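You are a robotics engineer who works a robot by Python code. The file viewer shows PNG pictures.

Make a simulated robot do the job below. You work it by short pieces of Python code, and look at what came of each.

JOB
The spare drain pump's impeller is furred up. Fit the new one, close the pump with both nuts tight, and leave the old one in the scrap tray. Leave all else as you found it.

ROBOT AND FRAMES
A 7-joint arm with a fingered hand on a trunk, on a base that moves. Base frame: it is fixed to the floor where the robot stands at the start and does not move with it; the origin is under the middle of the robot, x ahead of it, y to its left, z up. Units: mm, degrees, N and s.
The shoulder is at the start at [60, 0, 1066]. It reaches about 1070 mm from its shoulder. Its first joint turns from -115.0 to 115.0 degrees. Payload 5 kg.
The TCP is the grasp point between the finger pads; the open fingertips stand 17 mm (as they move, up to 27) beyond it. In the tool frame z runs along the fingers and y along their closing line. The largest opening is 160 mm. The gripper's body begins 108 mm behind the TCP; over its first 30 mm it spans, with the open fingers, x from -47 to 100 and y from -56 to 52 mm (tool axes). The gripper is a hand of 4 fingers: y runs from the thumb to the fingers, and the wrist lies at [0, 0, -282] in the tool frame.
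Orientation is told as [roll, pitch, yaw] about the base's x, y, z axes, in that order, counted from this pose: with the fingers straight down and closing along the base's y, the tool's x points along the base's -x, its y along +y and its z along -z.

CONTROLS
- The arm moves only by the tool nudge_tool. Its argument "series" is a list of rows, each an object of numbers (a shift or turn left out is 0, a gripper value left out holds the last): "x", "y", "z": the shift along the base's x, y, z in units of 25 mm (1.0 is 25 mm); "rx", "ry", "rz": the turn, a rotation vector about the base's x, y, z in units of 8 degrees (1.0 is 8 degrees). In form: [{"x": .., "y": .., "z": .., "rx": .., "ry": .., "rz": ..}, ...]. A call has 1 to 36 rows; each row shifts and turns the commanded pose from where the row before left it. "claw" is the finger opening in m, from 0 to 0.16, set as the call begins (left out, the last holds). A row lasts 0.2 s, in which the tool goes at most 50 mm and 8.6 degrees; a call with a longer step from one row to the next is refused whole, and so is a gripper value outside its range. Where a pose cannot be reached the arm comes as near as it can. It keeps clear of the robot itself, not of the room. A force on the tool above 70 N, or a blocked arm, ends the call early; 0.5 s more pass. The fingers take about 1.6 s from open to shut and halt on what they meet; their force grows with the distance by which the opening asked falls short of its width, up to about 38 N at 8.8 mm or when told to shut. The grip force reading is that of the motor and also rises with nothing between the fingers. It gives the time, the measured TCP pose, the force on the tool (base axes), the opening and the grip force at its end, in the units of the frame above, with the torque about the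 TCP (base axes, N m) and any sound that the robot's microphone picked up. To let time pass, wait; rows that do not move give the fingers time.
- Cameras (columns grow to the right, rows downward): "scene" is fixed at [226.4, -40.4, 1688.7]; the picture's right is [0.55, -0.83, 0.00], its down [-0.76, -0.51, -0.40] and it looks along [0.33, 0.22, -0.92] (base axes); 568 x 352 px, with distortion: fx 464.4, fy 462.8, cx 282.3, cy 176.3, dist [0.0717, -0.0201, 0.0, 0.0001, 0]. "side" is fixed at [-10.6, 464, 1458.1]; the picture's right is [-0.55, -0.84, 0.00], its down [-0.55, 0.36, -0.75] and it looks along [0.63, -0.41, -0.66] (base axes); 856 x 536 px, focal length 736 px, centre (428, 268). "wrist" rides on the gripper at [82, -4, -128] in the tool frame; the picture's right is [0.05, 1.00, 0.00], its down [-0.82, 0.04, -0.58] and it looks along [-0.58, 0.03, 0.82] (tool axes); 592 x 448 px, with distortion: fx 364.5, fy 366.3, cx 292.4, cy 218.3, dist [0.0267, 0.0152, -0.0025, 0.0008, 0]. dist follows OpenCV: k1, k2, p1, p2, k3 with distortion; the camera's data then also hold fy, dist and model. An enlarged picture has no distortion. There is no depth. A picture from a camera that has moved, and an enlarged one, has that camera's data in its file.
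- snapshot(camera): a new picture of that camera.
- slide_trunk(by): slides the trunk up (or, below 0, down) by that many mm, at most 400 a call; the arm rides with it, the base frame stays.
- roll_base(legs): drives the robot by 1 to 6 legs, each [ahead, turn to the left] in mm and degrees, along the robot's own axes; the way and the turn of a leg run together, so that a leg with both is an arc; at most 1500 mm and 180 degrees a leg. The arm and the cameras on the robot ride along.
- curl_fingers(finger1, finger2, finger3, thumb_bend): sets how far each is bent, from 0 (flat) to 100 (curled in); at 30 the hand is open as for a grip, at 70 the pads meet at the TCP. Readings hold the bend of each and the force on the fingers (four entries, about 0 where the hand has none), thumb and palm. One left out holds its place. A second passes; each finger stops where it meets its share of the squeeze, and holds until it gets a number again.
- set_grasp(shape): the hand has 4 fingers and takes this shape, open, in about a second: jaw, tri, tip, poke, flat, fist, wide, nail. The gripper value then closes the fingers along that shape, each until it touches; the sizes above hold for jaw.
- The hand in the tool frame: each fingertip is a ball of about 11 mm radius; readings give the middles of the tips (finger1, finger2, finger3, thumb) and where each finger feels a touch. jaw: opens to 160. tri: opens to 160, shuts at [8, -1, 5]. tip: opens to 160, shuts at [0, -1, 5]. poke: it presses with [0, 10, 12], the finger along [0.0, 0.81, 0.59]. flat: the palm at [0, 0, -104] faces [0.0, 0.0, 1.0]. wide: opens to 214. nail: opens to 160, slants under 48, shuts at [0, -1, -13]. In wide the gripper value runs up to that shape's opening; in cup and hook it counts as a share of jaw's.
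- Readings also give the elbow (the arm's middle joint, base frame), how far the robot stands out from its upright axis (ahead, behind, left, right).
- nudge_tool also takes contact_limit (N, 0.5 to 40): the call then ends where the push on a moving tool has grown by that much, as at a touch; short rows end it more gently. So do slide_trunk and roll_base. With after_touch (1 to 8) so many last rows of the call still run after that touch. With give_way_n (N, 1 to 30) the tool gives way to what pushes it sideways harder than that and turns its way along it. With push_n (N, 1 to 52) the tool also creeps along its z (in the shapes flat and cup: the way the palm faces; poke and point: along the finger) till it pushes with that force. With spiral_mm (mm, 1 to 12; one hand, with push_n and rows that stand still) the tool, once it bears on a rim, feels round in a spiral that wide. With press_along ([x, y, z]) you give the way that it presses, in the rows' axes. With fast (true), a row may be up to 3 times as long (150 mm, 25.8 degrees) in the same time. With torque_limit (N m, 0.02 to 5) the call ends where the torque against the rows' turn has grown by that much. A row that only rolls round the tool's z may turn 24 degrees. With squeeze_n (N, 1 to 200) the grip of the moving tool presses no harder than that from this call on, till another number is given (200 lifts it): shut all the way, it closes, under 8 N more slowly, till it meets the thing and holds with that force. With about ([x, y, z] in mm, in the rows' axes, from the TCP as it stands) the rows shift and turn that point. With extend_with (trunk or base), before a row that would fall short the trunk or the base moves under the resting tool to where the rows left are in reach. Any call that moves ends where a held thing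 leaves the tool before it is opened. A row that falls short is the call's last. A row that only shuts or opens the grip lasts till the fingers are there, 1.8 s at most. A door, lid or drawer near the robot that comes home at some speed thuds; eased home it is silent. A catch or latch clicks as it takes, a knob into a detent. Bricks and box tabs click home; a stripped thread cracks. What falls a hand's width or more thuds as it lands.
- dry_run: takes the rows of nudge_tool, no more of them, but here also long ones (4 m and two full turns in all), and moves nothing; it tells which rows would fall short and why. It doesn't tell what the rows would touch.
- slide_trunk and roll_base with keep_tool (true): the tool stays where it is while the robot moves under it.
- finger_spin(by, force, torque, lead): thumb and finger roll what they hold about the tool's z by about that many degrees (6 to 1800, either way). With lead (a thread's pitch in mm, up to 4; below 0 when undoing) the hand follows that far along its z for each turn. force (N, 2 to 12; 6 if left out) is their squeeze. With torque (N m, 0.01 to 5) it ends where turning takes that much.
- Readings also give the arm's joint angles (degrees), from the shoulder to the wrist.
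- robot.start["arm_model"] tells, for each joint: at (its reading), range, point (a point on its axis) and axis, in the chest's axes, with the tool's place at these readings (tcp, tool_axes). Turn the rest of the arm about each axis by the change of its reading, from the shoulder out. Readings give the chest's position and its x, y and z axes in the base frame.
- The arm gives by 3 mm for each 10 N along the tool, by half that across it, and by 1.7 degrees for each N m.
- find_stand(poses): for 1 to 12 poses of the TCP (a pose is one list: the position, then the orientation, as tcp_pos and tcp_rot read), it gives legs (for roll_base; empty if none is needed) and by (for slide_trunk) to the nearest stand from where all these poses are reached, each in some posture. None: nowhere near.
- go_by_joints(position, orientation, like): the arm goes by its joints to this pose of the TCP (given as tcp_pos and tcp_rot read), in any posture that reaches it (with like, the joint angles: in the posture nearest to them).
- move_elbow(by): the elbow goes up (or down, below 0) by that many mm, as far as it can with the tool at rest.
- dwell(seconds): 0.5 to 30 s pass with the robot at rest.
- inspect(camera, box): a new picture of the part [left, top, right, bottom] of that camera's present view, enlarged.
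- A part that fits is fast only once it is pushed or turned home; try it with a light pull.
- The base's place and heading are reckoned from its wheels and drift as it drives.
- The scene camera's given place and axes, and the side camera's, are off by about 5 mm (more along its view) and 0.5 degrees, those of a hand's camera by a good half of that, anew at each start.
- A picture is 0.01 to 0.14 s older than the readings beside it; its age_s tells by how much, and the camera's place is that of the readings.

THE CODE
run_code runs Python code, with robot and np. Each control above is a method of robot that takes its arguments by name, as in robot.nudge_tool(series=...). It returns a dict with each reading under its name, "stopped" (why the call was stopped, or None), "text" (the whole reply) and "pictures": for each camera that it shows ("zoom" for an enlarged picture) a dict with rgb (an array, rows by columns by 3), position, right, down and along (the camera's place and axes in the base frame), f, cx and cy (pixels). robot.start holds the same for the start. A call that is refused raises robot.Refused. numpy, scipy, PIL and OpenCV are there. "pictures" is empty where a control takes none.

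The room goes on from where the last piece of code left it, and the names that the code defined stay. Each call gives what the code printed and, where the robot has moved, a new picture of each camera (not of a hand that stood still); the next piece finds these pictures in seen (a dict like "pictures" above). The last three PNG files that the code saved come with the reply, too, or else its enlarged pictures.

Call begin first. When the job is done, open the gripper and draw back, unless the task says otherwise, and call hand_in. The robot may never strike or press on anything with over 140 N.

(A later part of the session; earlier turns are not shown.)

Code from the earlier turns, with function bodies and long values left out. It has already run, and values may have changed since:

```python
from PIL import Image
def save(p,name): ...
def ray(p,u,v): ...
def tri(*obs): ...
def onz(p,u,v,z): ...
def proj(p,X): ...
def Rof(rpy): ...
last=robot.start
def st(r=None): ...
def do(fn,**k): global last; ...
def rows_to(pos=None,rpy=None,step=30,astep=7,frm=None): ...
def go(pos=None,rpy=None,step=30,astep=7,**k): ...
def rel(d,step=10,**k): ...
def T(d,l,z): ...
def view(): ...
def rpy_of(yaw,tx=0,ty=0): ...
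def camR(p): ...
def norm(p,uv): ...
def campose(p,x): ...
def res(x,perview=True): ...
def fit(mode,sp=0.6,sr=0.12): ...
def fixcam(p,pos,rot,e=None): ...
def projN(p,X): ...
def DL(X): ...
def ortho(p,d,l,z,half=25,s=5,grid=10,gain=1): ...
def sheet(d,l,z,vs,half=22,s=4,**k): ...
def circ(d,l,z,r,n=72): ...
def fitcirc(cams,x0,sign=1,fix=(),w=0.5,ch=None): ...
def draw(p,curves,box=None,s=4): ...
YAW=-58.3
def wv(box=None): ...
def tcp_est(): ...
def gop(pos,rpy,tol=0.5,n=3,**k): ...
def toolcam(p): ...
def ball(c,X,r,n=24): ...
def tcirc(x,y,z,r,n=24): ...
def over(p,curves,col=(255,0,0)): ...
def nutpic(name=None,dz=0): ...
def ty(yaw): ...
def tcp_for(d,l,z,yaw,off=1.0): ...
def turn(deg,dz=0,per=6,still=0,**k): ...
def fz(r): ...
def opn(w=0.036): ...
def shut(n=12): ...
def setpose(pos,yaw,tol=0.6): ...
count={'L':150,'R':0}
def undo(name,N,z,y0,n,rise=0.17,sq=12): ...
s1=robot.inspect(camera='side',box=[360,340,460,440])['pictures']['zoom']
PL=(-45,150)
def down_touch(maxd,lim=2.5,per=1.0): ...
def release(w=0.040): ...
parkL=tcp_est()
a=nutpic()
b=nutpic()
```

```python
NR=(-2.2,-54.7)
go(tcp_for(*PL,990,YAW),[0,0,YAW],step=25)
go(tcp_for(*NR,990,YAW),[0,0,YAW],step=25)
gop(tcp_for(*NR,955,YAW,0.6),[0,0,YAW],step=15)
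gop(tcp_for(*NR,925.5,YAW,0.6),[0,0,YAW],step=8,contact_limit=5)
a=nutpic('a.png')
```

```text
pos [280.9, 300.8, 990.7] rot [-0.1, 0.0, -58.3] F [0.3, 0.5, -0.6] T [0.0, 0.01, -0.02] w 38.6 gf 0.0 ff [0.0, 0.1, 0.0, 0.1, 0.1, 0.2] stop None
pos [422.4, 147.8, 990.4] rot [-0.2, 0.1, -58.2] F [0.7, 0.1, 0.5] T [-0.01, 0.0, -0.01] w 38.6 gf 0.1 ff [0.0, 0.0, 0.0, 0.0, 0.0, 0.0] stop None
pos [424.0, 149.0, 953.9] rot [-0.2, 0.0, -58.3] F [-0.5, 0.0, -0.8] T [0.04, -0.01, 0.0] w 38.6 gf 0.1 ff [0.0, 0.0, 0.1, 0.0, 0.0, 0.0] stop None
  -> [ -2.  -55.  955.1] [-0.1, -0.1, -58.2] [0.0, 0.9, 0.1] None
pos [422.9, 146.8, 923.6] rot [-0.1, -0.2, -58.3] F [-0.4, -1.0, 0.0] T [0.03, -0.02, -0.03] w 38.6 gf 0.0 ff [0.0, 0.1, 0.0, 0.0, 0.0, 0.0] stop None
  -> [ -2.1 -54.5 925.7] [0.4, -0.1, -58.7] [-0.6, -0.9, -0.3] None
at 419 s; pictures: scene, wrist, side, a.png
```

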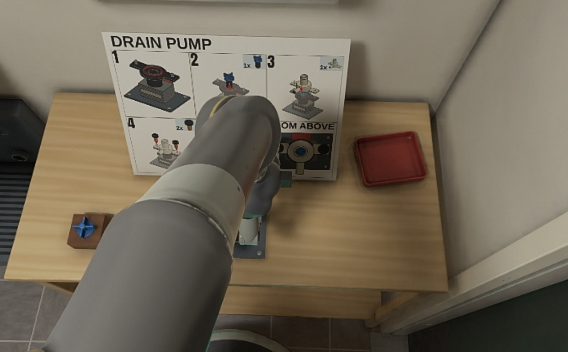

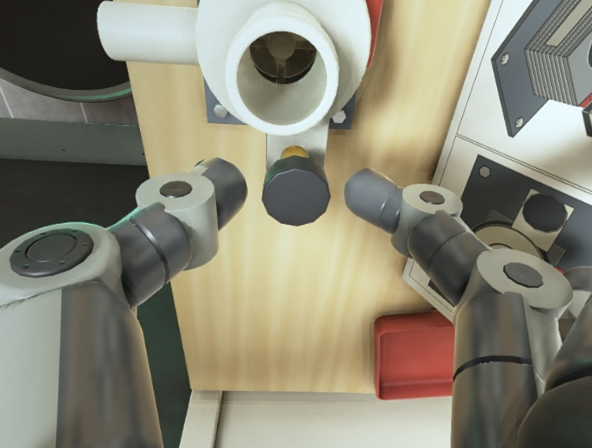

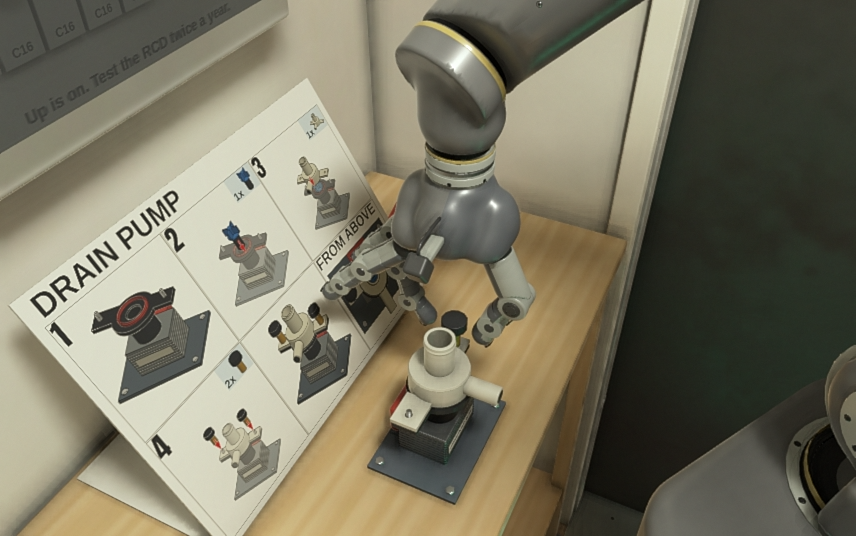

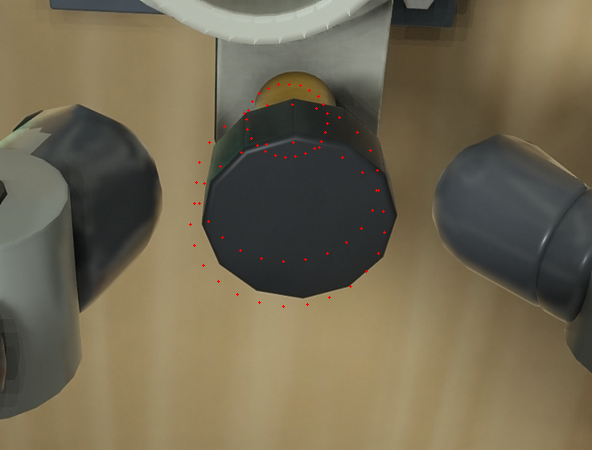

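```python
NR=(-1.6,-53.0)
opn(0.036)
gop(tcp_for(*NR,925.5,-73.3,0.6),[0,0,-73.3],contact_limit=5)
a=nutpic()
r=shut(30);print(st(),r.get('touch'))
for i in range(15):
    r=turn(2 if i<9 else 7,still=2);print(r['tcp_rot'],fz(r),r['wrist_torque'],r['grip_width'],r.get('touch'))
    if abs(r['wrist_torque'][2])>1.0: break
b=nutpic()
Image.fromarray(np.hstack([a,b])).save('a.png')
```

```text
pos [422.8, 148.6, 925.3] rot [-0.1, -0.1, -73.6] F [-0.8, -0.4, 0.1] T [-0.01, 0.01, -0.02] w 37.1 gf 0.0 ff [0.0, 0.1, 0.0, 0.0, 0.0, 0.0] stop None
  -> [ -1.1 -53.1 925.2] [-0.1, -0.1, -73.0] [0.2, 0.0, 0.1] None
pos [422.4, 149.6, 925.4] rot [-0.1, -0.1, -73.0] F [-1.8, 1.0, -1.0] T [0.01, -0.05, 0.03] w 24.6 gf 29.6 ff [0.1, 25.8, 0.0, 0.1, 26.4, 0.0] stop None [None, [-1.6, 13.5, 5.1], None, [-1.2, -14.7, 4.4]]
[-0.1, 0.1, -71.3] [-1.63, 2.0, 0.12] [0.0, -0.03, -0.08] 24.6 [None, [-1.0, 12.2, 5.2], None, [-1.7, -13.9, 4.3]]
[0.0, 0.2, -69.2] [-2.47, -0.42, 0.05] [0.05, -0.03, -0.04] 24.5 [None, [-1.2, 12.5, 5.7], None, [-1.8, -14.5, 3.8]]
[0.0, 0.1, -67.3] [-1.23, -0.63, 0.22] [0.0, -0.02, -0.02] 24.5 [None, [-0.7, 13.1, 5.7], None, [-0.6, -14.4, 3.6]]
[-0.1, 0.3, -65.3] [-0.37, -0.68, 0.06] [-0.02, -0.01, -0.07] 24.5 [None, [-1.4, 13.1, 5.4], None, [-1.4, -14.5, 3.7]]
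[0.2, 0.2, -63.5] [-2.3, -1.79, 0.07] [0.02, -0.02, -0.06] 24.5 [None, [-1.1, 12.8, 5.0], None, [-0.6, -14.2, 4.1]]
[0.1, 0.2, -61.2] [-1.03, 0.5, -0.37] [-0.01, -0.03, -0.01] 24.5 [None, [-0.1, 12.6, 4.6], None, [-0.6, -14.4, 4.3]]
[0.1, 0.1, -59.3] [-3.59, 0.0, 0.39] [0.02, -0.02, -0.02] 24.5 [None, [-0.8, 12.5, 5.1], None, [-1.2, -14.6, 3.9]]
[0.1, 0.2, -57.5] [-2.62, -1.81, -0.12] [0.02, -0.03, -0.06] 24.5 [None, [-1.4, 13.1, 5.6], None, [-0.7, -15.3, 3.7]]
[-0.1, 0.3, -55.3] [-4.2, 0.23, 0.41] [0.03, 0.01, -0.04] 24.5 [None, [-1.0, 13.2, 5.5], None, [-1.5, -15.1, 4.2]]
[-0.1, 0.3, -48.4] [-4.95, -1.5, 1.19] [0.03, 0.02, -0.02] 24.4 [None, [-1.1, 13.7, 5.2], None, [-1.3, -15.0, 3.7]]
[0.1, 0.3, -41.2] [-5.32, -2.62, 1.19] [-0.04, 0.04, -0.05] 24.4 [None, [-0.3, 13.0, 5.5], None, [-0.7, -14.9, 4.4]]
[0.0, 0.4, -34.5] [-5.41, -3.87, 1.03] [-0.03, -0.06, -0.02] 24.5 [None, [-1.6, 13.1, 4.6], None, [-1.6, -15.4, 3.6]]
[0.1, 0.2, -27.4] [-5.01, -2.72, 1.04] [-0.02, 0.03, -0.04] 24.4 [None, [-1.4, 12.5, 4.6], None, [-0.9, -14.4, 4.0]]
[-0.1, 0.4, -20.3] [-4.24, -3.72, 0.82] [0.02, 0.02, -0.03] 24.5 [None, [-1.0, 13.6, 5.3], None, [-0.8, -15.0, 3.9]]
[0.0, 0.3, -13.4] [-4.44, -4.98, 1.06] [0.01, -0.01, -0.04] 24.4 [None, [-0.8, 12.5, 4.8], None, [-0.6, -13.9, 3.5]]
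at 436 s; pictures: scene, wrist, side, a.png
```

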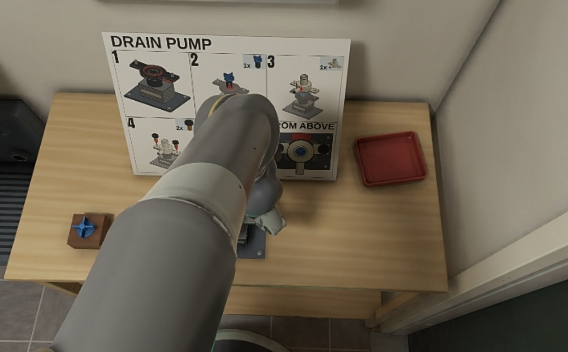

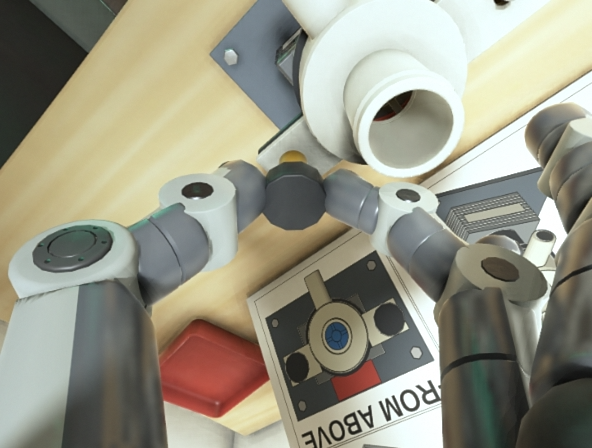

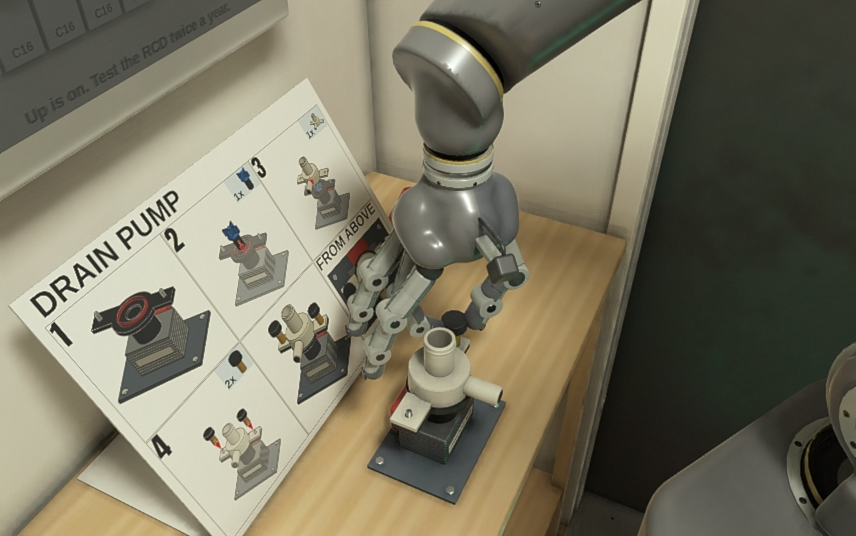

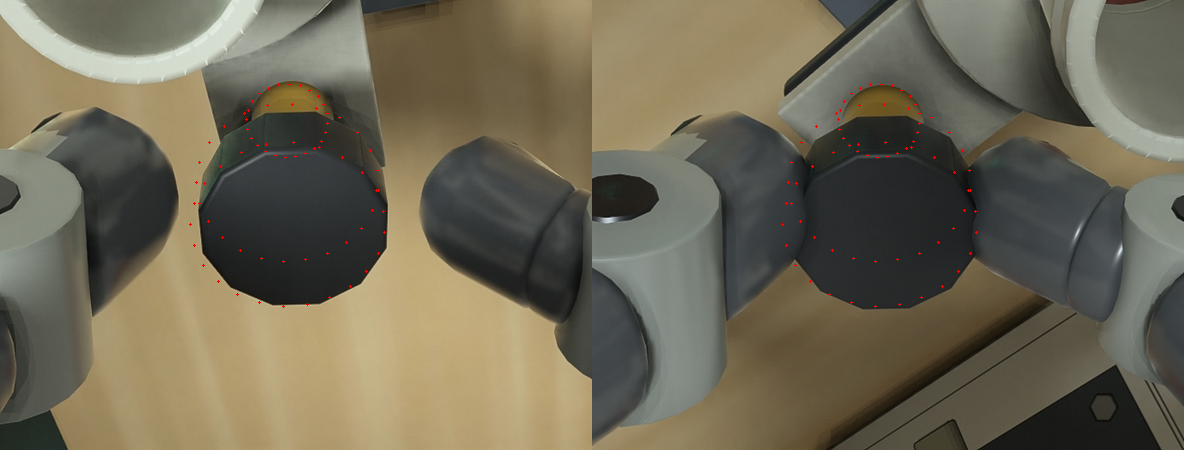

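```python
NR=(-2.2,-53.1);count['R']=60
free,zR=undo('R',NR,925.7,-73.3,20)
print(free,zR,st());a=nutpic('a.png')
```

```text
120 [ -2.8 -51.9 925.8] -12.9 23.5 [-2.52, -3.08, 0.36] -0.01 -4.13
180 [ -3.7 -51.6 926. ] -13.1 23.2 [-2.58, -3.68, 0.73] -0.03 -2.46
240 [ -2.1 -52.9 926.9] -13.4 24.3 [0.71, -1.73, 0.75] 0.0 -3.72
300 [ -0.9 -53.4 926.5] -13.1 24.2 [1.58, -2.65, 3.39] -0.03 -2.23
360 [ -2.2 -52.5 925.8] -13.0 22.5 [1.15, -3.15, 0.05] -0.04 -3.4
420 [ -1.  -52.2 927.3] -13.2 23.6 [-1.77, -3.54, 0.92] -0.03 -2.48
480 [ -2.5 -52.3 926.6] -13.2 22.3 [1.93, -2.56, -0.01] -0.03 -4.08
540 [ -2.3 -53.7 926.4] -13.2 21.3 [1.64, -4.9, 0.46] -0.02 -5.02
600 [ -1.9 -52.8 927.1] -12.8 22.2 [-1.63, -3.34, -0.07] -0.04 -4.04
660 [ -2.5 -52.9 927.6] -13.1 22.3 [-0.5, -4.21, -0.35] -0.02 -4.19
720 [ -2.9 -53.  927.3] -12.9 21.7 [-3.1, -2.07, 0.06] -0.01 -2.85
780 [ -1.3 -52.8 928.4] -13.2 21.2 [0.54, -2.45, -0.2] -0.01 -4.49
840 [ -1.7 -52.9 928. ] -13.1 22.1 [-2.83, -2.42, 0.46] -0.04 -1.89
  more [-2.31, -1.84, -6.7]
900 [ -2.5 -52.7 926.1] -13.2 22.1 [0.75, -1.31, 0.13] -0.03 -2.43
960 [ -2.5 -52.2 927.6] -13.3 22.9 [0.61, -3.39, 0.02] -0.02 -5.35
1020 [ -1.5 -51.5 928.1] -13.2 23.1 [-0.03, -2.61, 0.38] -0.06 -4.13
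1080 [ -2.1 -53.4 929.2] -13.3 23.6 [-2.86, -1.59, 0.02] -0.05 -2.66
1140 [ -1.1 -52.6 929.5] -13.2 23.2 [0.55, -3.53, 0.22] -0.04 -4.34
1200 [ -1.3 -52.5 928. ] -12.8 22.1 [0.66, -2.8, -0.24] -0.03 -2.06
1260 [ -2.6 -53.8 929.5] -13.0 22.7 [1.65, -2.81, -0.21] -0.03 -4.03
False 929.0999999999992 pos [421.9, 147.8, 929.2] rot [-0.1, -0.1, -13.0] F [1.0, -4.4, -0.2] T [-0.04, -0.03, -0.02] w 23.1 gf 12.1 ff [0.0, 9.1, 0.1, 0.0, 12.4, 0.1] stop None
at 618 s; pictures: scene, wrist, side, a.png
```

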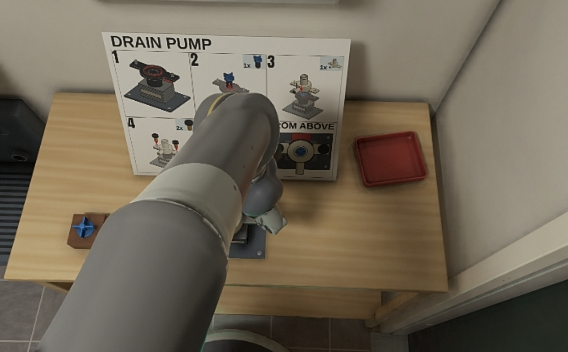

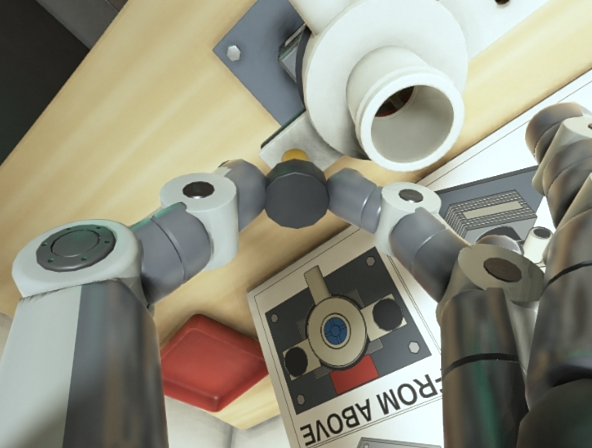

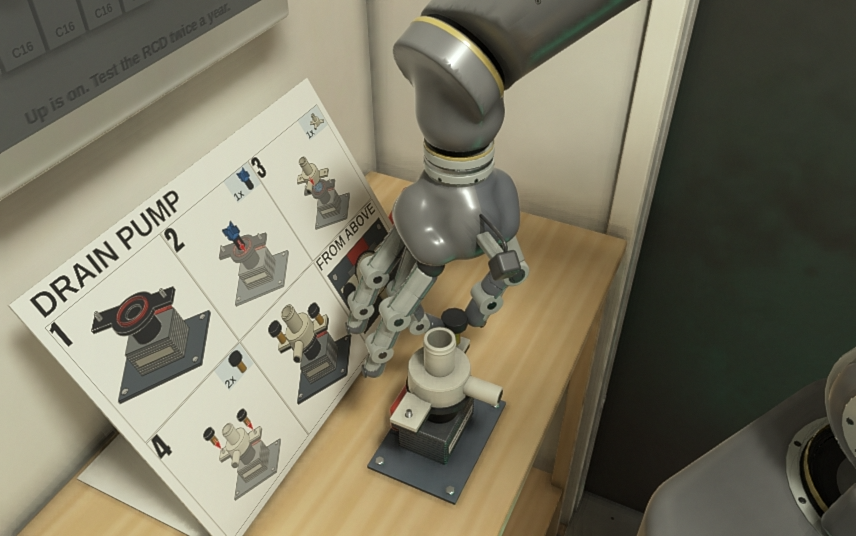

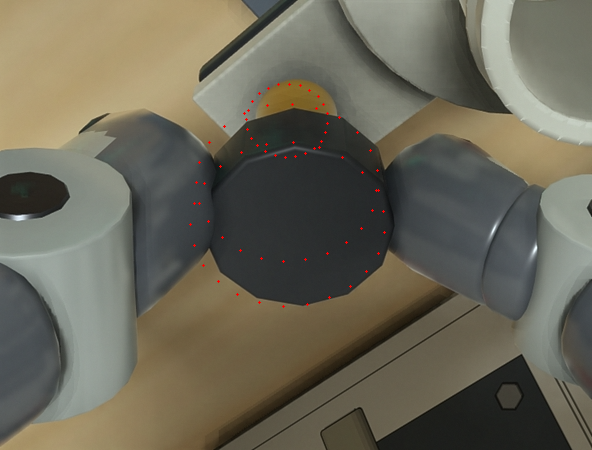

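```python
free,zR=undo('R',NR,zR,-73.3,14)
print(free,zR,st());a=nutpic('a.png')
```

```text
1320 [ -1.5 -52.3 929.1] -13.3 22.4 [-2.78, -1.47, 0.43] -0.02 -4.22
1380 [ -2.6 -53.5 927.7] -13.1 22.5 [-2.19, -2.43, 0.45] -0.02 -2.54
1440 [ -1.1 -53.7 929.1] -12.9 22.8 [1.64, -3.05, -0.09] 0.01 -5.01
1500 [ -1.5 -53.8 929.9] -12.9 22.3 [0.65, -2.45, -0.46] -0.01 -3.94
1560 [ -2.5 -52.5 930.3] -13.1 22.3 [-1.82, -3.83, -0.35] -0.05 -1.84
  more [-0.39, -3.35, -6.74]
1620 [ -2.2 -52.5 931. ] -13.0 21.4 [-1.91, -3.79, -0.01] -0.05 -3.87
1680 [ -1.5 -53.2 931.3] -12.8 22.5 [-2.54, -1.13, 0.11] -0.06 -3.52
1740 [ -0.9 -52.6 930.2] -13.2 21.3 [0.03, -3.18, 0.38] -0.06 -2.8
1800 [ -0.7 -52.6 929.3] -12.9 20.9 [-1.66, -4.05, 0.35] -0.01 -2.13
1860 [ -1.4 -51.5 933.1] -13.0 24.2 [-0.27, -0.77, 0.0] 0.03 -0.14
  more [-0.01, -0.47, -0.52]
True 930.7999999999988 pos [421.7, 150.4, 933.2] rot [0.0, -0.3, -13.0] F [-1.0, 1.0, -0.1] T [0.04, 0.0, -0.04] w 24.2 gf 11.8 ff [0.1, 10.1, 0.0, 0.0, 10.1, 0.0] stop None
at 711 s; pictures: scene, wrist, side, a.png
```

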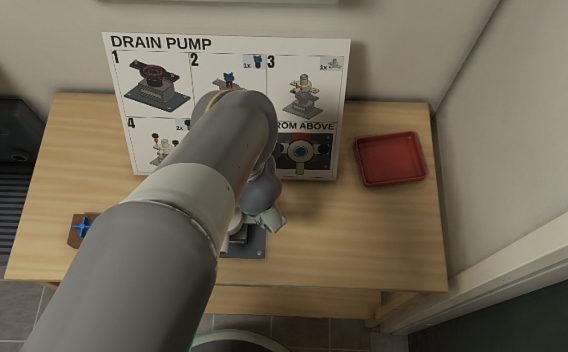

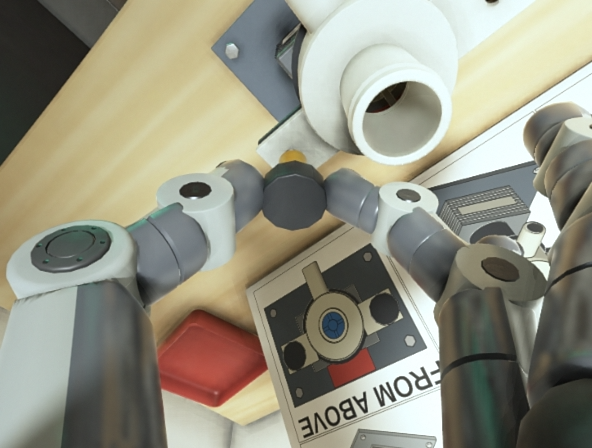

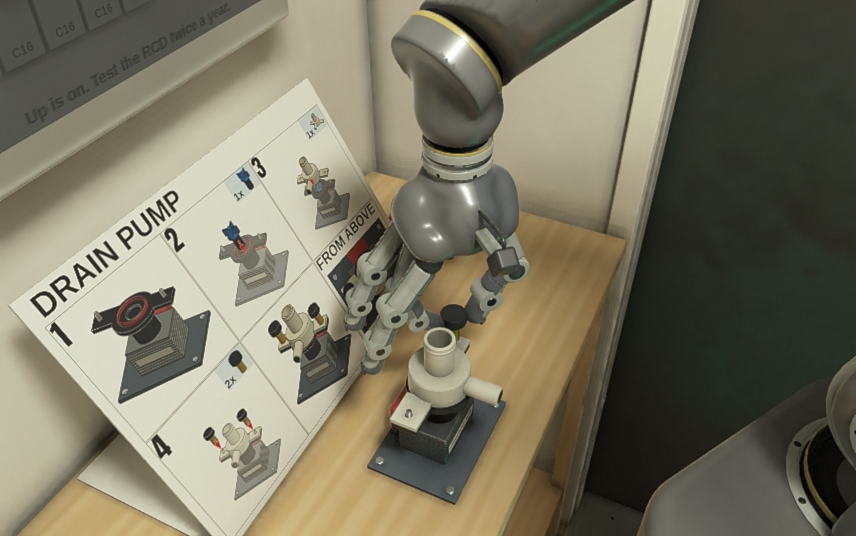

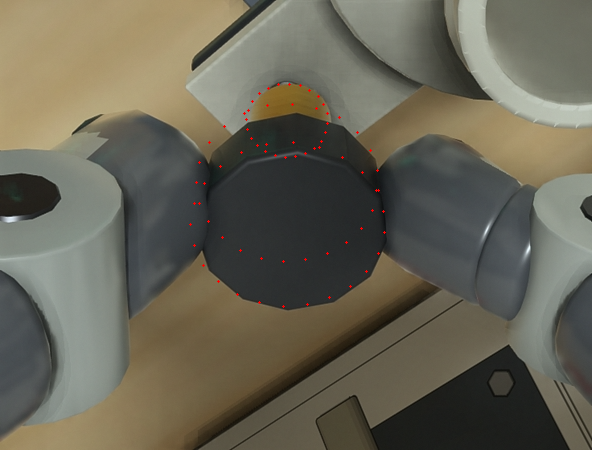

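```python
rel([0,0,12],step=4)
rel([0,0,45],step=10)
PR=(-50,-160)
go(tcp_for(*PR,985,YAW,0.6),[0,0,YAW],step=15,astep=5)
gop(tcp_for(*PR,850,YAW,0.6),[0,0,YAW],step=15)
a=nutpic()
down_touch(22)
b=nutpic()
Image.fromarray(np.hstack([a,b])).save('a.png');print(last['elbow'])
```

```text
pos [422.0, 151.0, 945.3] rot [0.0, -0.3, -13.0] F [0.3, -0.5, -0.5] T [0.0, -0.02, 0.0] w 24.2 gf 12.3 ff [0.0, 10.1, 0.0, 0.0, 10.1, 0.1] stop None
pos [423.3, 152.0, 991.6] rot [0.0, -0.3, -12.9] F [0.5, 0.2, -0.3] T [-0.03, 0.02, 0.02] w 24.2 gf 12.2 ff [0.0, 10.0, 0.0, 0.1, 10.2, 0.1] stop None
pos [435.3, 32.0, 983.8] rot [0.2, 0.0, -58.1] F [0.8, -0.3, -0.4] T [0.01, 0.03, -0.01] w 24.2 gf 12.5 ff [0.1, 10.0, 0.0, 0.0, 10.0, 0.0] stop None
pos [436.6, 31.5, 850.5] rot [-0.2, 0.1, -58.6] F [0.4, 0.4, 0.0] T [-0.01, -0.03, 0.0] w 24.2 gf 12.0 ff [0.0, 9.9, 0.0, 0.0, 9.9, 0.0] stop None
  -> [ -51.  -160.1  849.8] [-0.2, 0.1, -58.2] [-0.8, -0.4, 0.2] None
touch [ -49.2 -160.   835.1] [-0.2, 0.1, -58.2] [-0.47, 0.13, 0.27] 24.5
[199.3, -2.1, 1430.1]
at 724 s; pictures: scene, wrist, side, a.png
```

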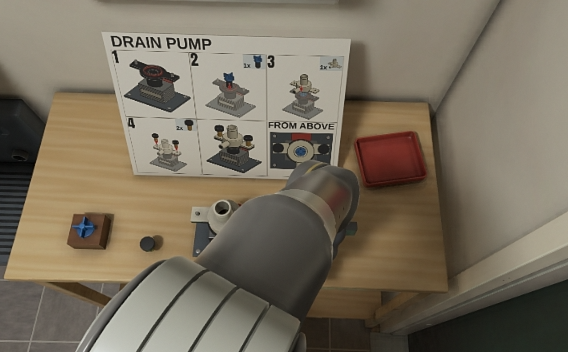

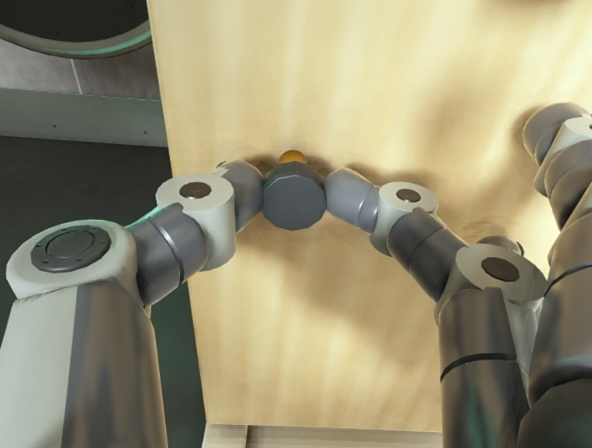

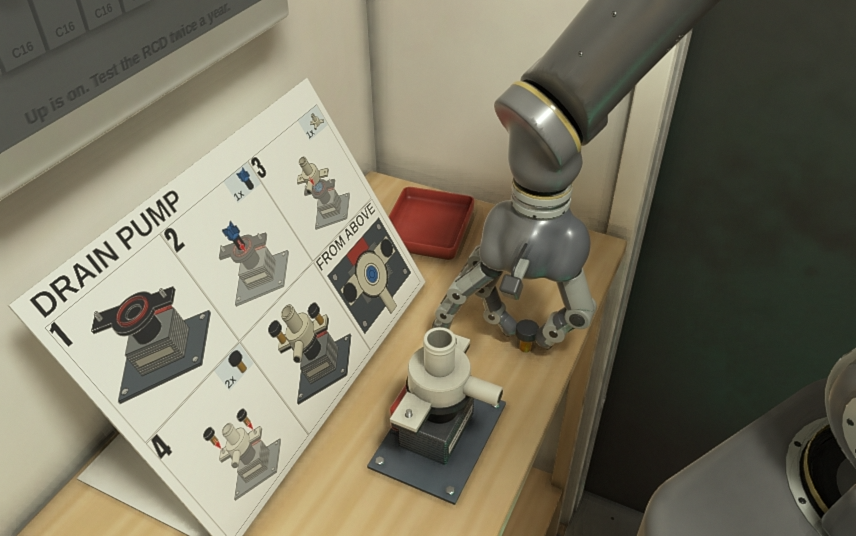

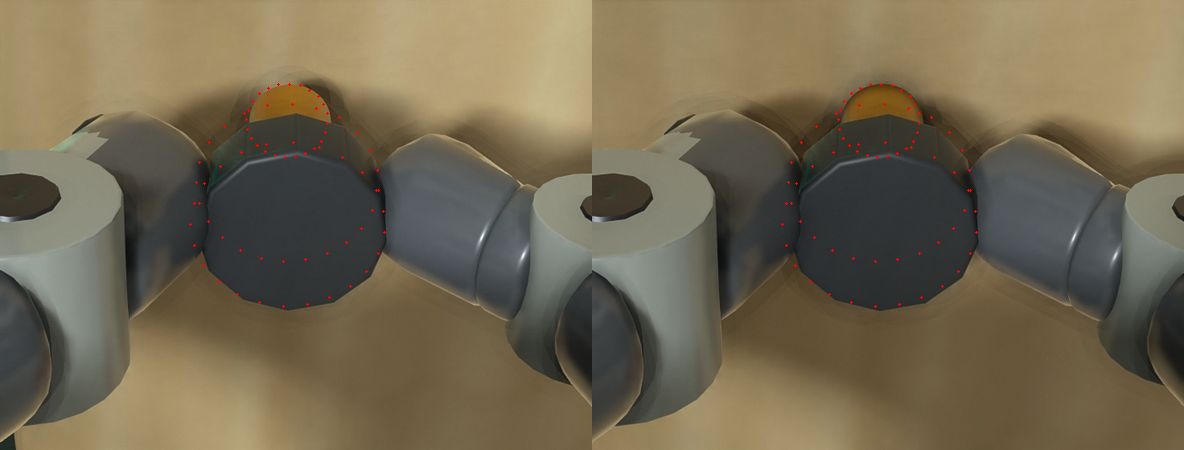

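```python
for i in range(5):
    r=do('nudge_tool',series=[dict(z=-0.4/25),{},{},{}]);print(fz(r))
    if fz(r)[2]>0.7: break
release()
parkR=tcp_est();a=nutpic()
rel([0,0,40],step=8)
b=nutpic();Image.fromarray(np.hstack([a,b])).save('a.png')
go(tcp_for(*PR,1000,YAW),[0,0,YAW],step=25)
gop(T(-9,-2,1000),[0,0,YAW],step=25)
print(DL(parkL),DL(parkR))
```

```text
[-0.08, 0.35, 0.22]
[-0.12, 0.22, 2.48]
24.4 5.9 [0.0, 5.9, 0.0, 0.1, 6.1, 0.1] [-0.33, 0.15, 2.64]
25.4 2.8 [0.0, 2.7, 0.1, 0.1, 2.7, 0.0] [-0.3, 0.27, 3.01]
pos [437.6, 33.9, 834.1] rot [-0.2, 0.1, -58.2] F [0.3, 0.4, 0.8] T [0.03, 0.0, -0.01] w 40.0 gf 0.0 ff [0.0, 0.0, 0.0, 0.0, 0.0, 0.0] stop None
pos [436.9, 33.2, 873.9] rot [-0.1, 0.0, -58.2] F [-0.2, 0.0, -1.2] T [0.0, -0.01, 0.03] w 40.0 gf 0.0 ff [0.1, 0.0, 0.0, 0.1, 0.0, 0.0] stop None
pos [436.4, 34.6, 998.8] rot [0.1, -0.1, -58.0] F [0.0, -0.7, -0.7] T [0.0, 0.03, -0.03] w 40.0 gf 0.0 ff [0.0, 0.0, 0.1, 0.0, 0.0, 0.0] stop None
pos [391.7, 187.6, 1000.8] rot [-0.2, 0.0, -58.6] F [1.1, 0.1, -0.3] T [0.04, -0.01, -0.01] w 40.0 gf 0.0 ff [0.0, 0.0, 0.0, 0.0, 0.0, 0.0] stop None
  -> [  -9.4   -2.2 1000.5] [-0.1, -0.3, -58.1] [0.3, -0.6, 0.0] None
[-44.7 150.6 833.2] [ -48.8 -159.5  834.6]
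at 736 s; pictures: scene, wrist, side, a.png
```

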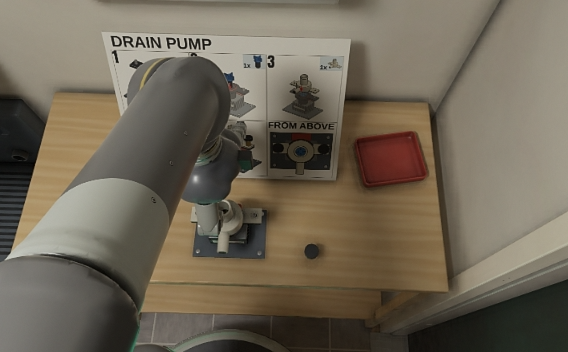

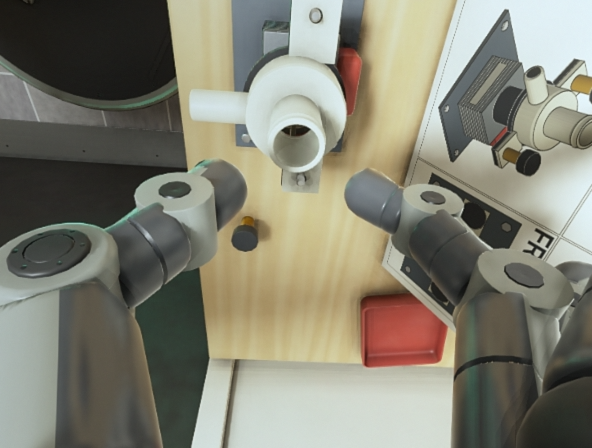

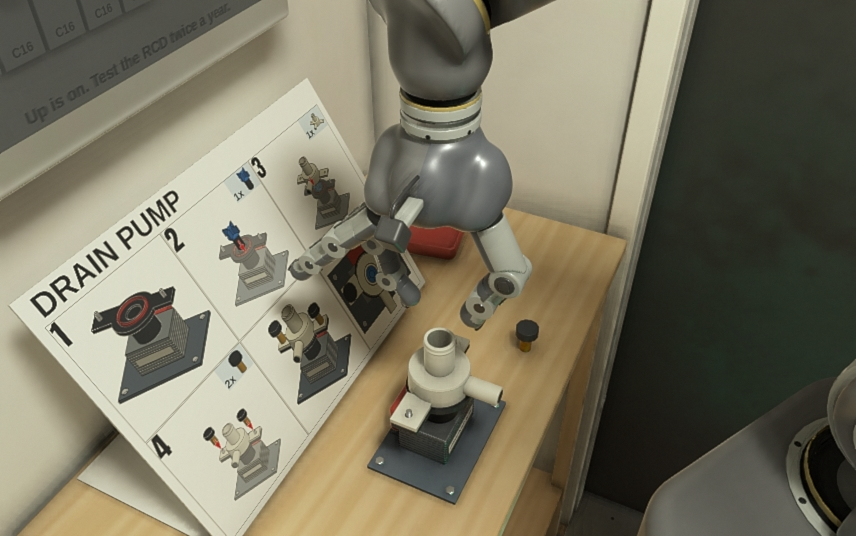

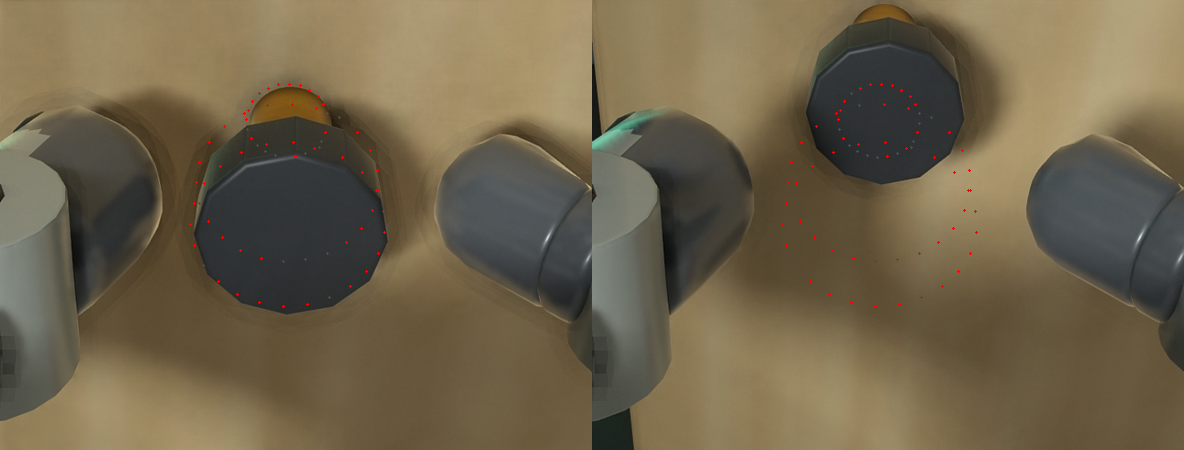

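```python
def zoom_at(X,half=70):
    c=wv();u=projN(c,np.array(X,float));b=[u[0]-half,u[1]-half*0.757,u[0]+half,u[1]+half*0.757]
    sx=max(0,-b[0])-max(0,b[2]-592);sy=max(0,-b[1])-max(0,b[3]-448)
    return wv([int(b[0]+sx),int(b[1]+sy),int(b[2]+sx),int(b[3]+sy)])
cv=[]
for pos,yw in [(T(-9,-2,1000),YAW),(T(-9,45,985),YAW),(T(-30,20,985),-15),(T(-50,-2,985),31.7)]:
    go(pos,[0,0,yw]);do('dwell',seconds=0.5);cv.append(zoom_at(T(-9,-2,915),130))
print('inlet',fitcirc(cv,[-9,-2,950,12],w=0.3))
for z in (910,915): print('body',fitcirc(cv,[-9,-2,z,31],sign=-1,w=0.3))
Image.fromarray(np.vstack([np.hstack([c['rgb'][:440] for c in cv[:2]]),np.hstack([c['rgb'][:440] for c in cv[2:]])])).save('a.png')
```

```text
pos [390.4, 189.0, 999.9] rot [-0.1, 0.4, -58.7] F [0.2, -0.5, -0.1] T [-0.02, -0.05, -0.04] w 40.0 gf 0.0 ff [0.0, 0.1, 0.1, 0.1, 0.0, 0.0] stop None
pos [363.7, 228.7, 984.4] rot [0.4, -0.3, -58.1] F [-0.1, -0.3, 0.1] T [-0.01, -0.03, -0.01] w 40.0 gf 0.1 ff [0.0, 0.1, 0.1, 0.0, 0.1, 0.0] stop None
pos [361.6, 197.1, 985.9] rot [0.1, 0.1, -14.8] F [0.1, -1.2, -0.1] T [-0.01, -0.01, 0.0] w 40.0 gf 0.1 ff [0.0, 0.0, 0.1, 0.0, 0.1, 0.0] stop None
pos [353.8, 168.4, 984.8] rot [-0.2, -0.5, 31.9] F [0.1, -0.4, -0.2] T [0.0, 0.0, -0.03] w 40.0 gf 0.0 ff [0.0, 0.0, 0.0, 0.0, 0.1, 0.0] stop None
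inlet (array([ -7.95,  -2.76, 948.33,  12.2 ]), np.float64(1.7))
body (array([ -8.24,  -1.82, 909.07,  30.76]), np.float64(0.46))
body (array([ -9.86,  -1.36, 915.17,  31.64]), np.float64(0.3))
at 743 s; pictures: scene, wrist, side, a.png
```

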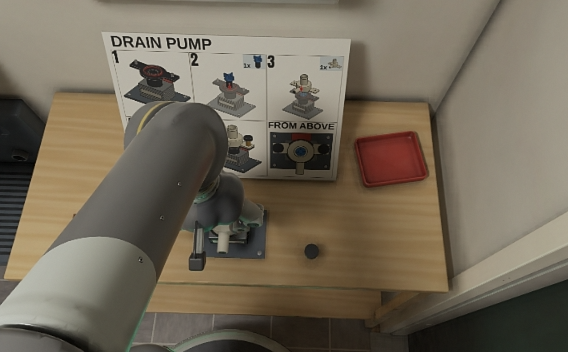

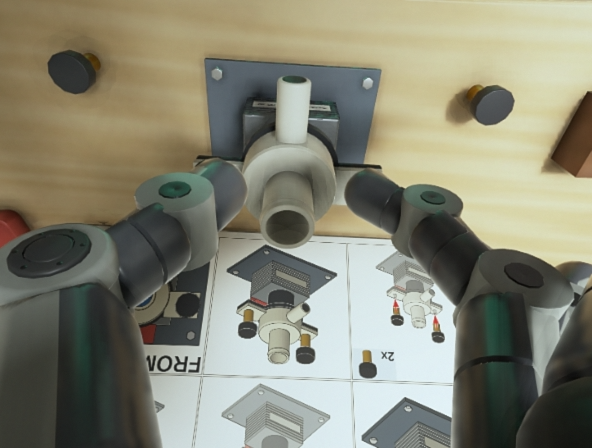

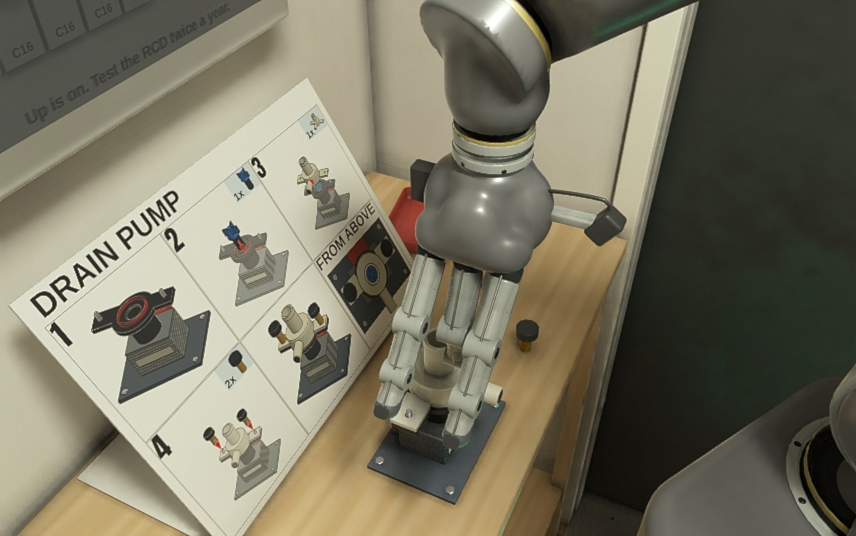

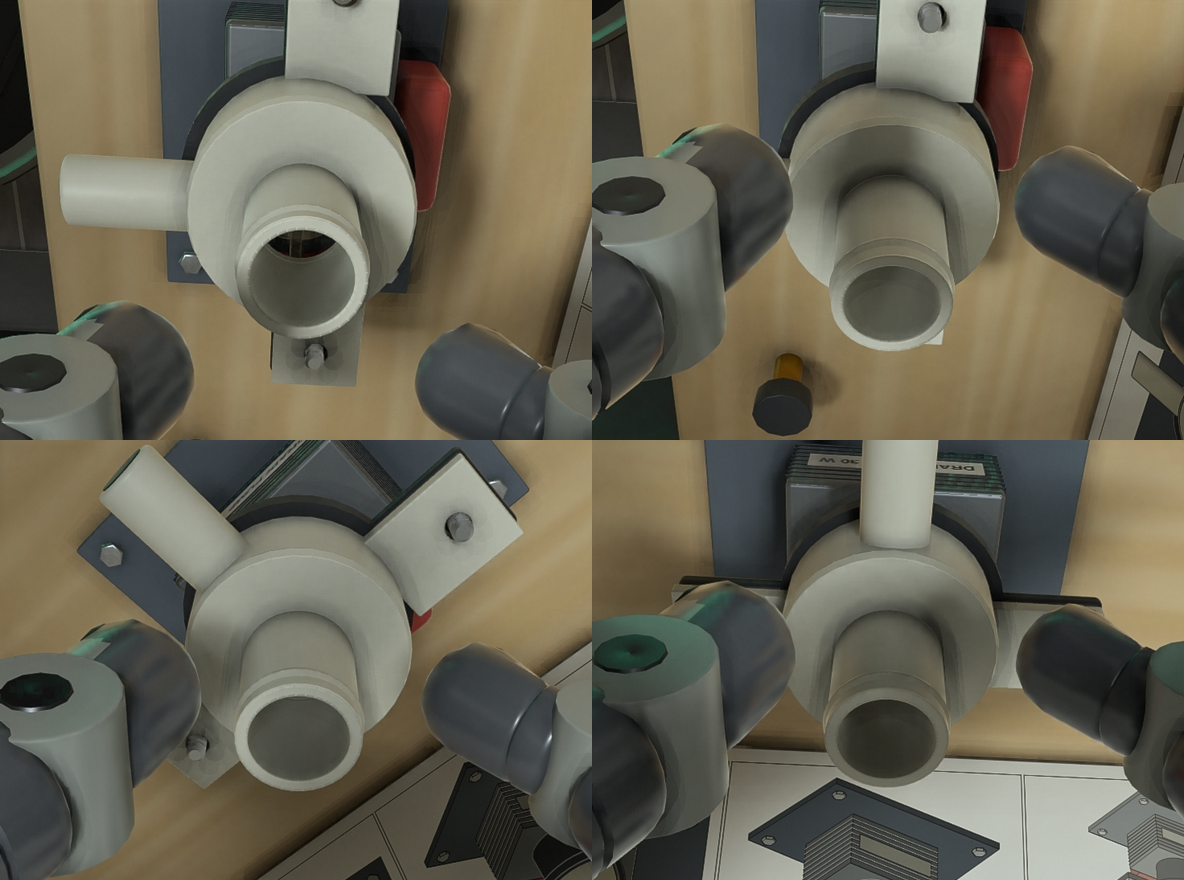

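```python
CV=(-8.3,-2.3)
go(T(-9,-2,990),[0,0,YAW])
do('nudge_tool',series=[{}]*3,claw=0.048)
gop(tcp_for(*CV,965,YAW,0.3),[0,0,YAW],step=15)
gop(tcp_for(*CV,936.5,YAW,0.3),[0,0,YAW],step=8,contact_limit=5)
def covpic():
    z=robot.inspect(camera='wrist',box=[160,60,430,290])['pictures']['zoom'];tc=toolcam(z)
    return over(tc,[tcirc(0,-0.3,-12,12.2),tcirc(0,-0.3,23,15),tcirc(0,-0.3,23,32,48)])
Image.fromarray(covpic()).resize((1184,1000)).save('a.png')
save(robot.inspect(camera='side',box=[370,300,510,440])['pictures']['zoom'],'b.png')
```

```text
pos [389.8, 187.6, 989.1] rot [0.0, 0.2, -58.3] F [-1.0, 0.6, 0.6] T [-0.02, -0.01, 0.01] w 40.0 gf 0.1 ff [0.0, 0.0, 0.0, 0.1, 0.0, 0.0] stop None
pos [389.3, 188.7, 967.5] rot [0.0, 0.2, -58.1] F [-0.1, 0.2, 0.1] T [0.01, 0.01, -0.01] w 47.5 gf 0.0 ff [0.1, 0.0, 0.1, 0.0, 0.1, 0.1] stop None
  -> [ -9.2  -1.  964.4] [0.0, 0.1, -58.1] [-0.3, -0.5, 0.9] None
pos [391.4, 189.5, 934.8] rot [-0.2, -0.1, -58.6] F [1.1, 0.7, -0.4] T [-0.02, 0.03, 0.01] w 47.5 gf 0.1 ff [0.0, 0.1, 0.0, 0.0, 0.0, 0.0] stop None
  -> [ -8.2  -1.3 938.2] [-0.1, -0.1, -58.1] [-0.1, 0.3, 0.2] None
at 753 s; pictures: scene, wrist, side, a.png, b.png
```

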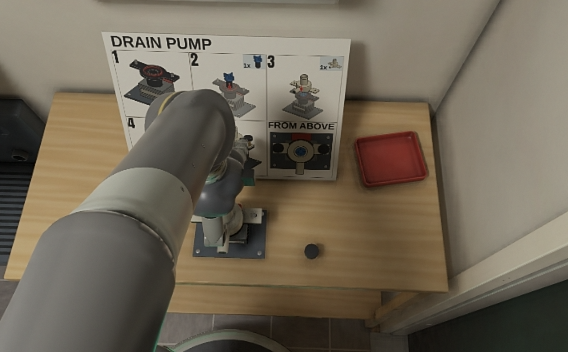

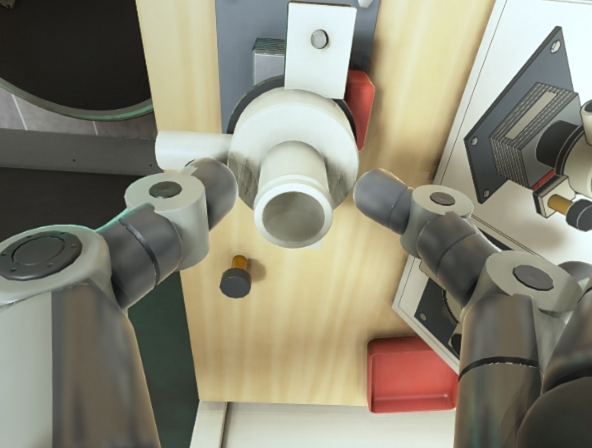

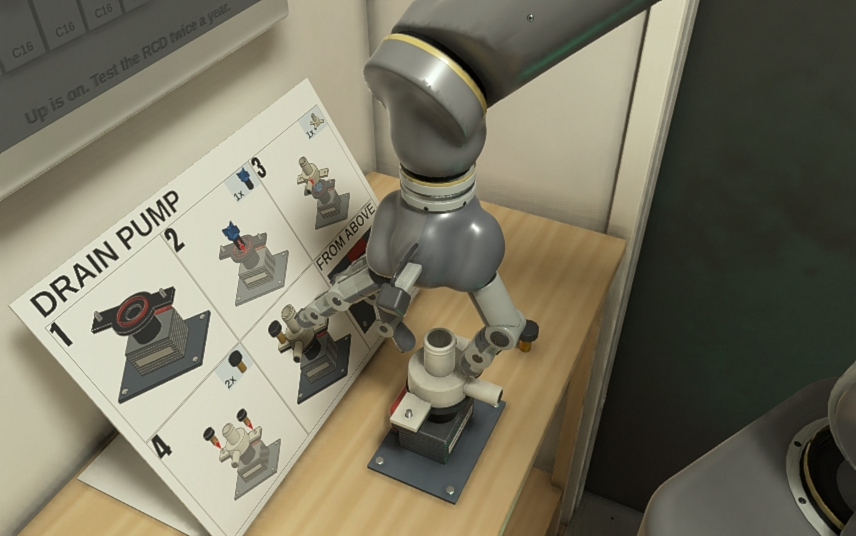

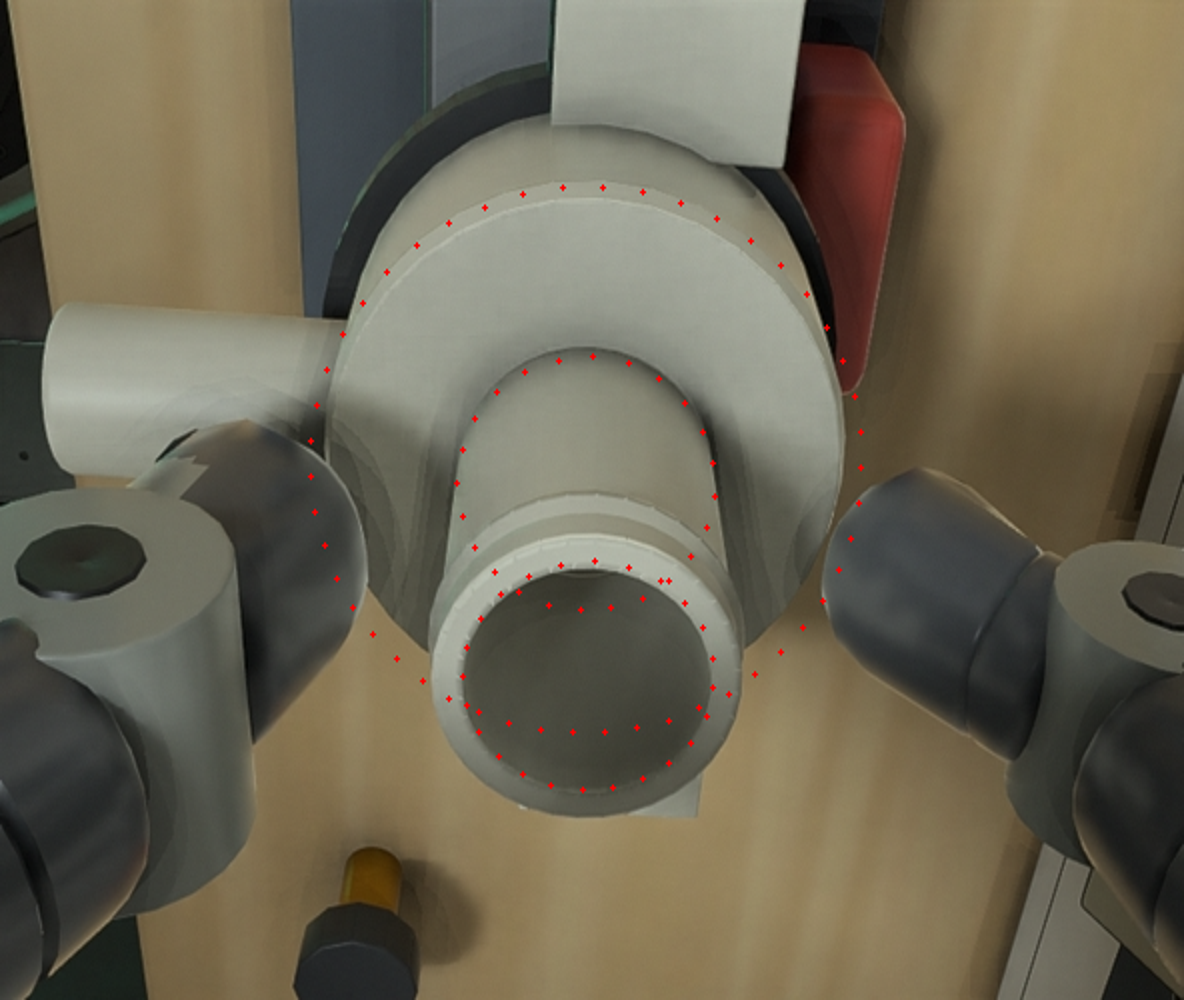

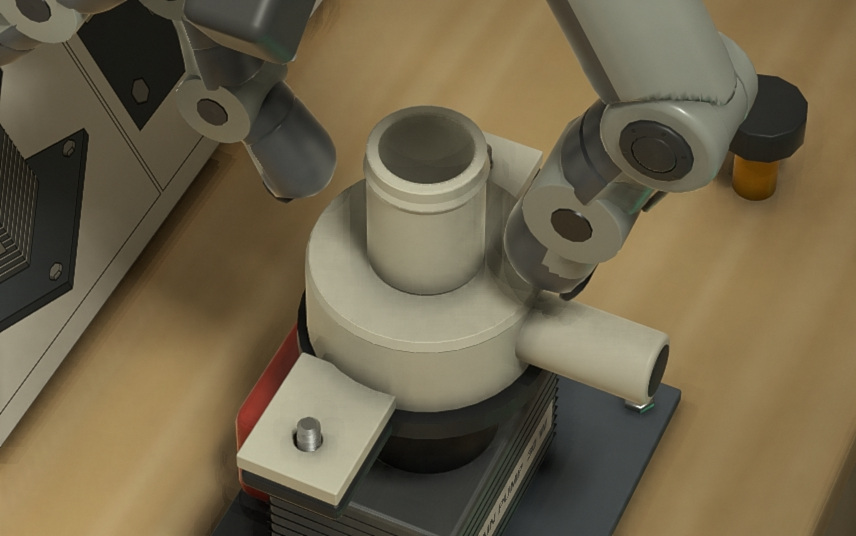

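```python
CB=[370,300,510,440]
ref_side=robot.inspect(camera='side',box=CB)['pictures']['zoom']
r=do('nudge_tool',series=[{}]*2,claw=0.0,squeeze_n=8);r=do('nudge_tool',series=[{}]*4,claw=0.0,squeeze_n=22);print(st(),r.get('touch'),fz(r))
covgrip=tcp_est();covrot=last['tcp_rot'];print(DL(covgrip))
ref_w=robot.inspect(camera='wrist',box=[140,0,440,250])['pictures']['zoom']
for i in range(4):
    r=do('nudge_tool',series=[dict(z=1/25)]*2+[{}]*2);print(DL(last['tcp_pos']),fz(r),r['wrist_torque'])
    if fz(r)[2]<-12: break
else:
    rel([0,0,40],step=4,contact_limit=6)
z=robot.inspect(camera='wrist',box=[140,0,440,250])['pictures']['zoom']
Image.fromarray(np.hstack([ref_w['rgb'],z['rgb']])).save('a.png')
save(robot.inspect(camera='side',box=[350,280,530,460])['pictures']['zoom'],'b.png')
```

```text
pos [389.2, 190.3, 936.3] rot [-0.1, -0.1, -58.1] F [-0.3, -0.3, 0.4] T [0.03, 0.0, -0.02] w 24.5 gf 22.2 ff [0.0, 20.2, 0.0, 0.0, 20.1, 0.0] stop None [None, [0.0, 12.9, 5.6], None, [0.5, -16.7, 2.5]] [0.21, -0.04, 0.18]
[ -8.   -0.9 937.5]
[ -6.9  -2.5 939.3] [-0.09, 0.03, -0.48] [-0.01, -0.01, 0.01]
[ -6.5  -0.8 942. ] [-0.55, -0.46, -1.08] [0.02, 0.0, 0.02]
[ -7.   -0.5 944.2] [0.04, -0.03, -0.41] [0.01, -0.06, 0.01]
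[ -7.1  -1.3 944.2] [0.08, -0.22, -0.04] [0.01, 0.01, -0.03]
pos [390.0, 189.2, 986.6] rot [0.0, -0.2, -58.1] F [-0.8, 0.0, -0.8] T [0.05, -0.04, 0.02] w 24.5 gf 22.0 ff [0.0, 20.1, 0.0, 0.0, 20.1, 0.1] stop None
at 762 s; pictures: scene, wrist, side, a.png, b.png
```

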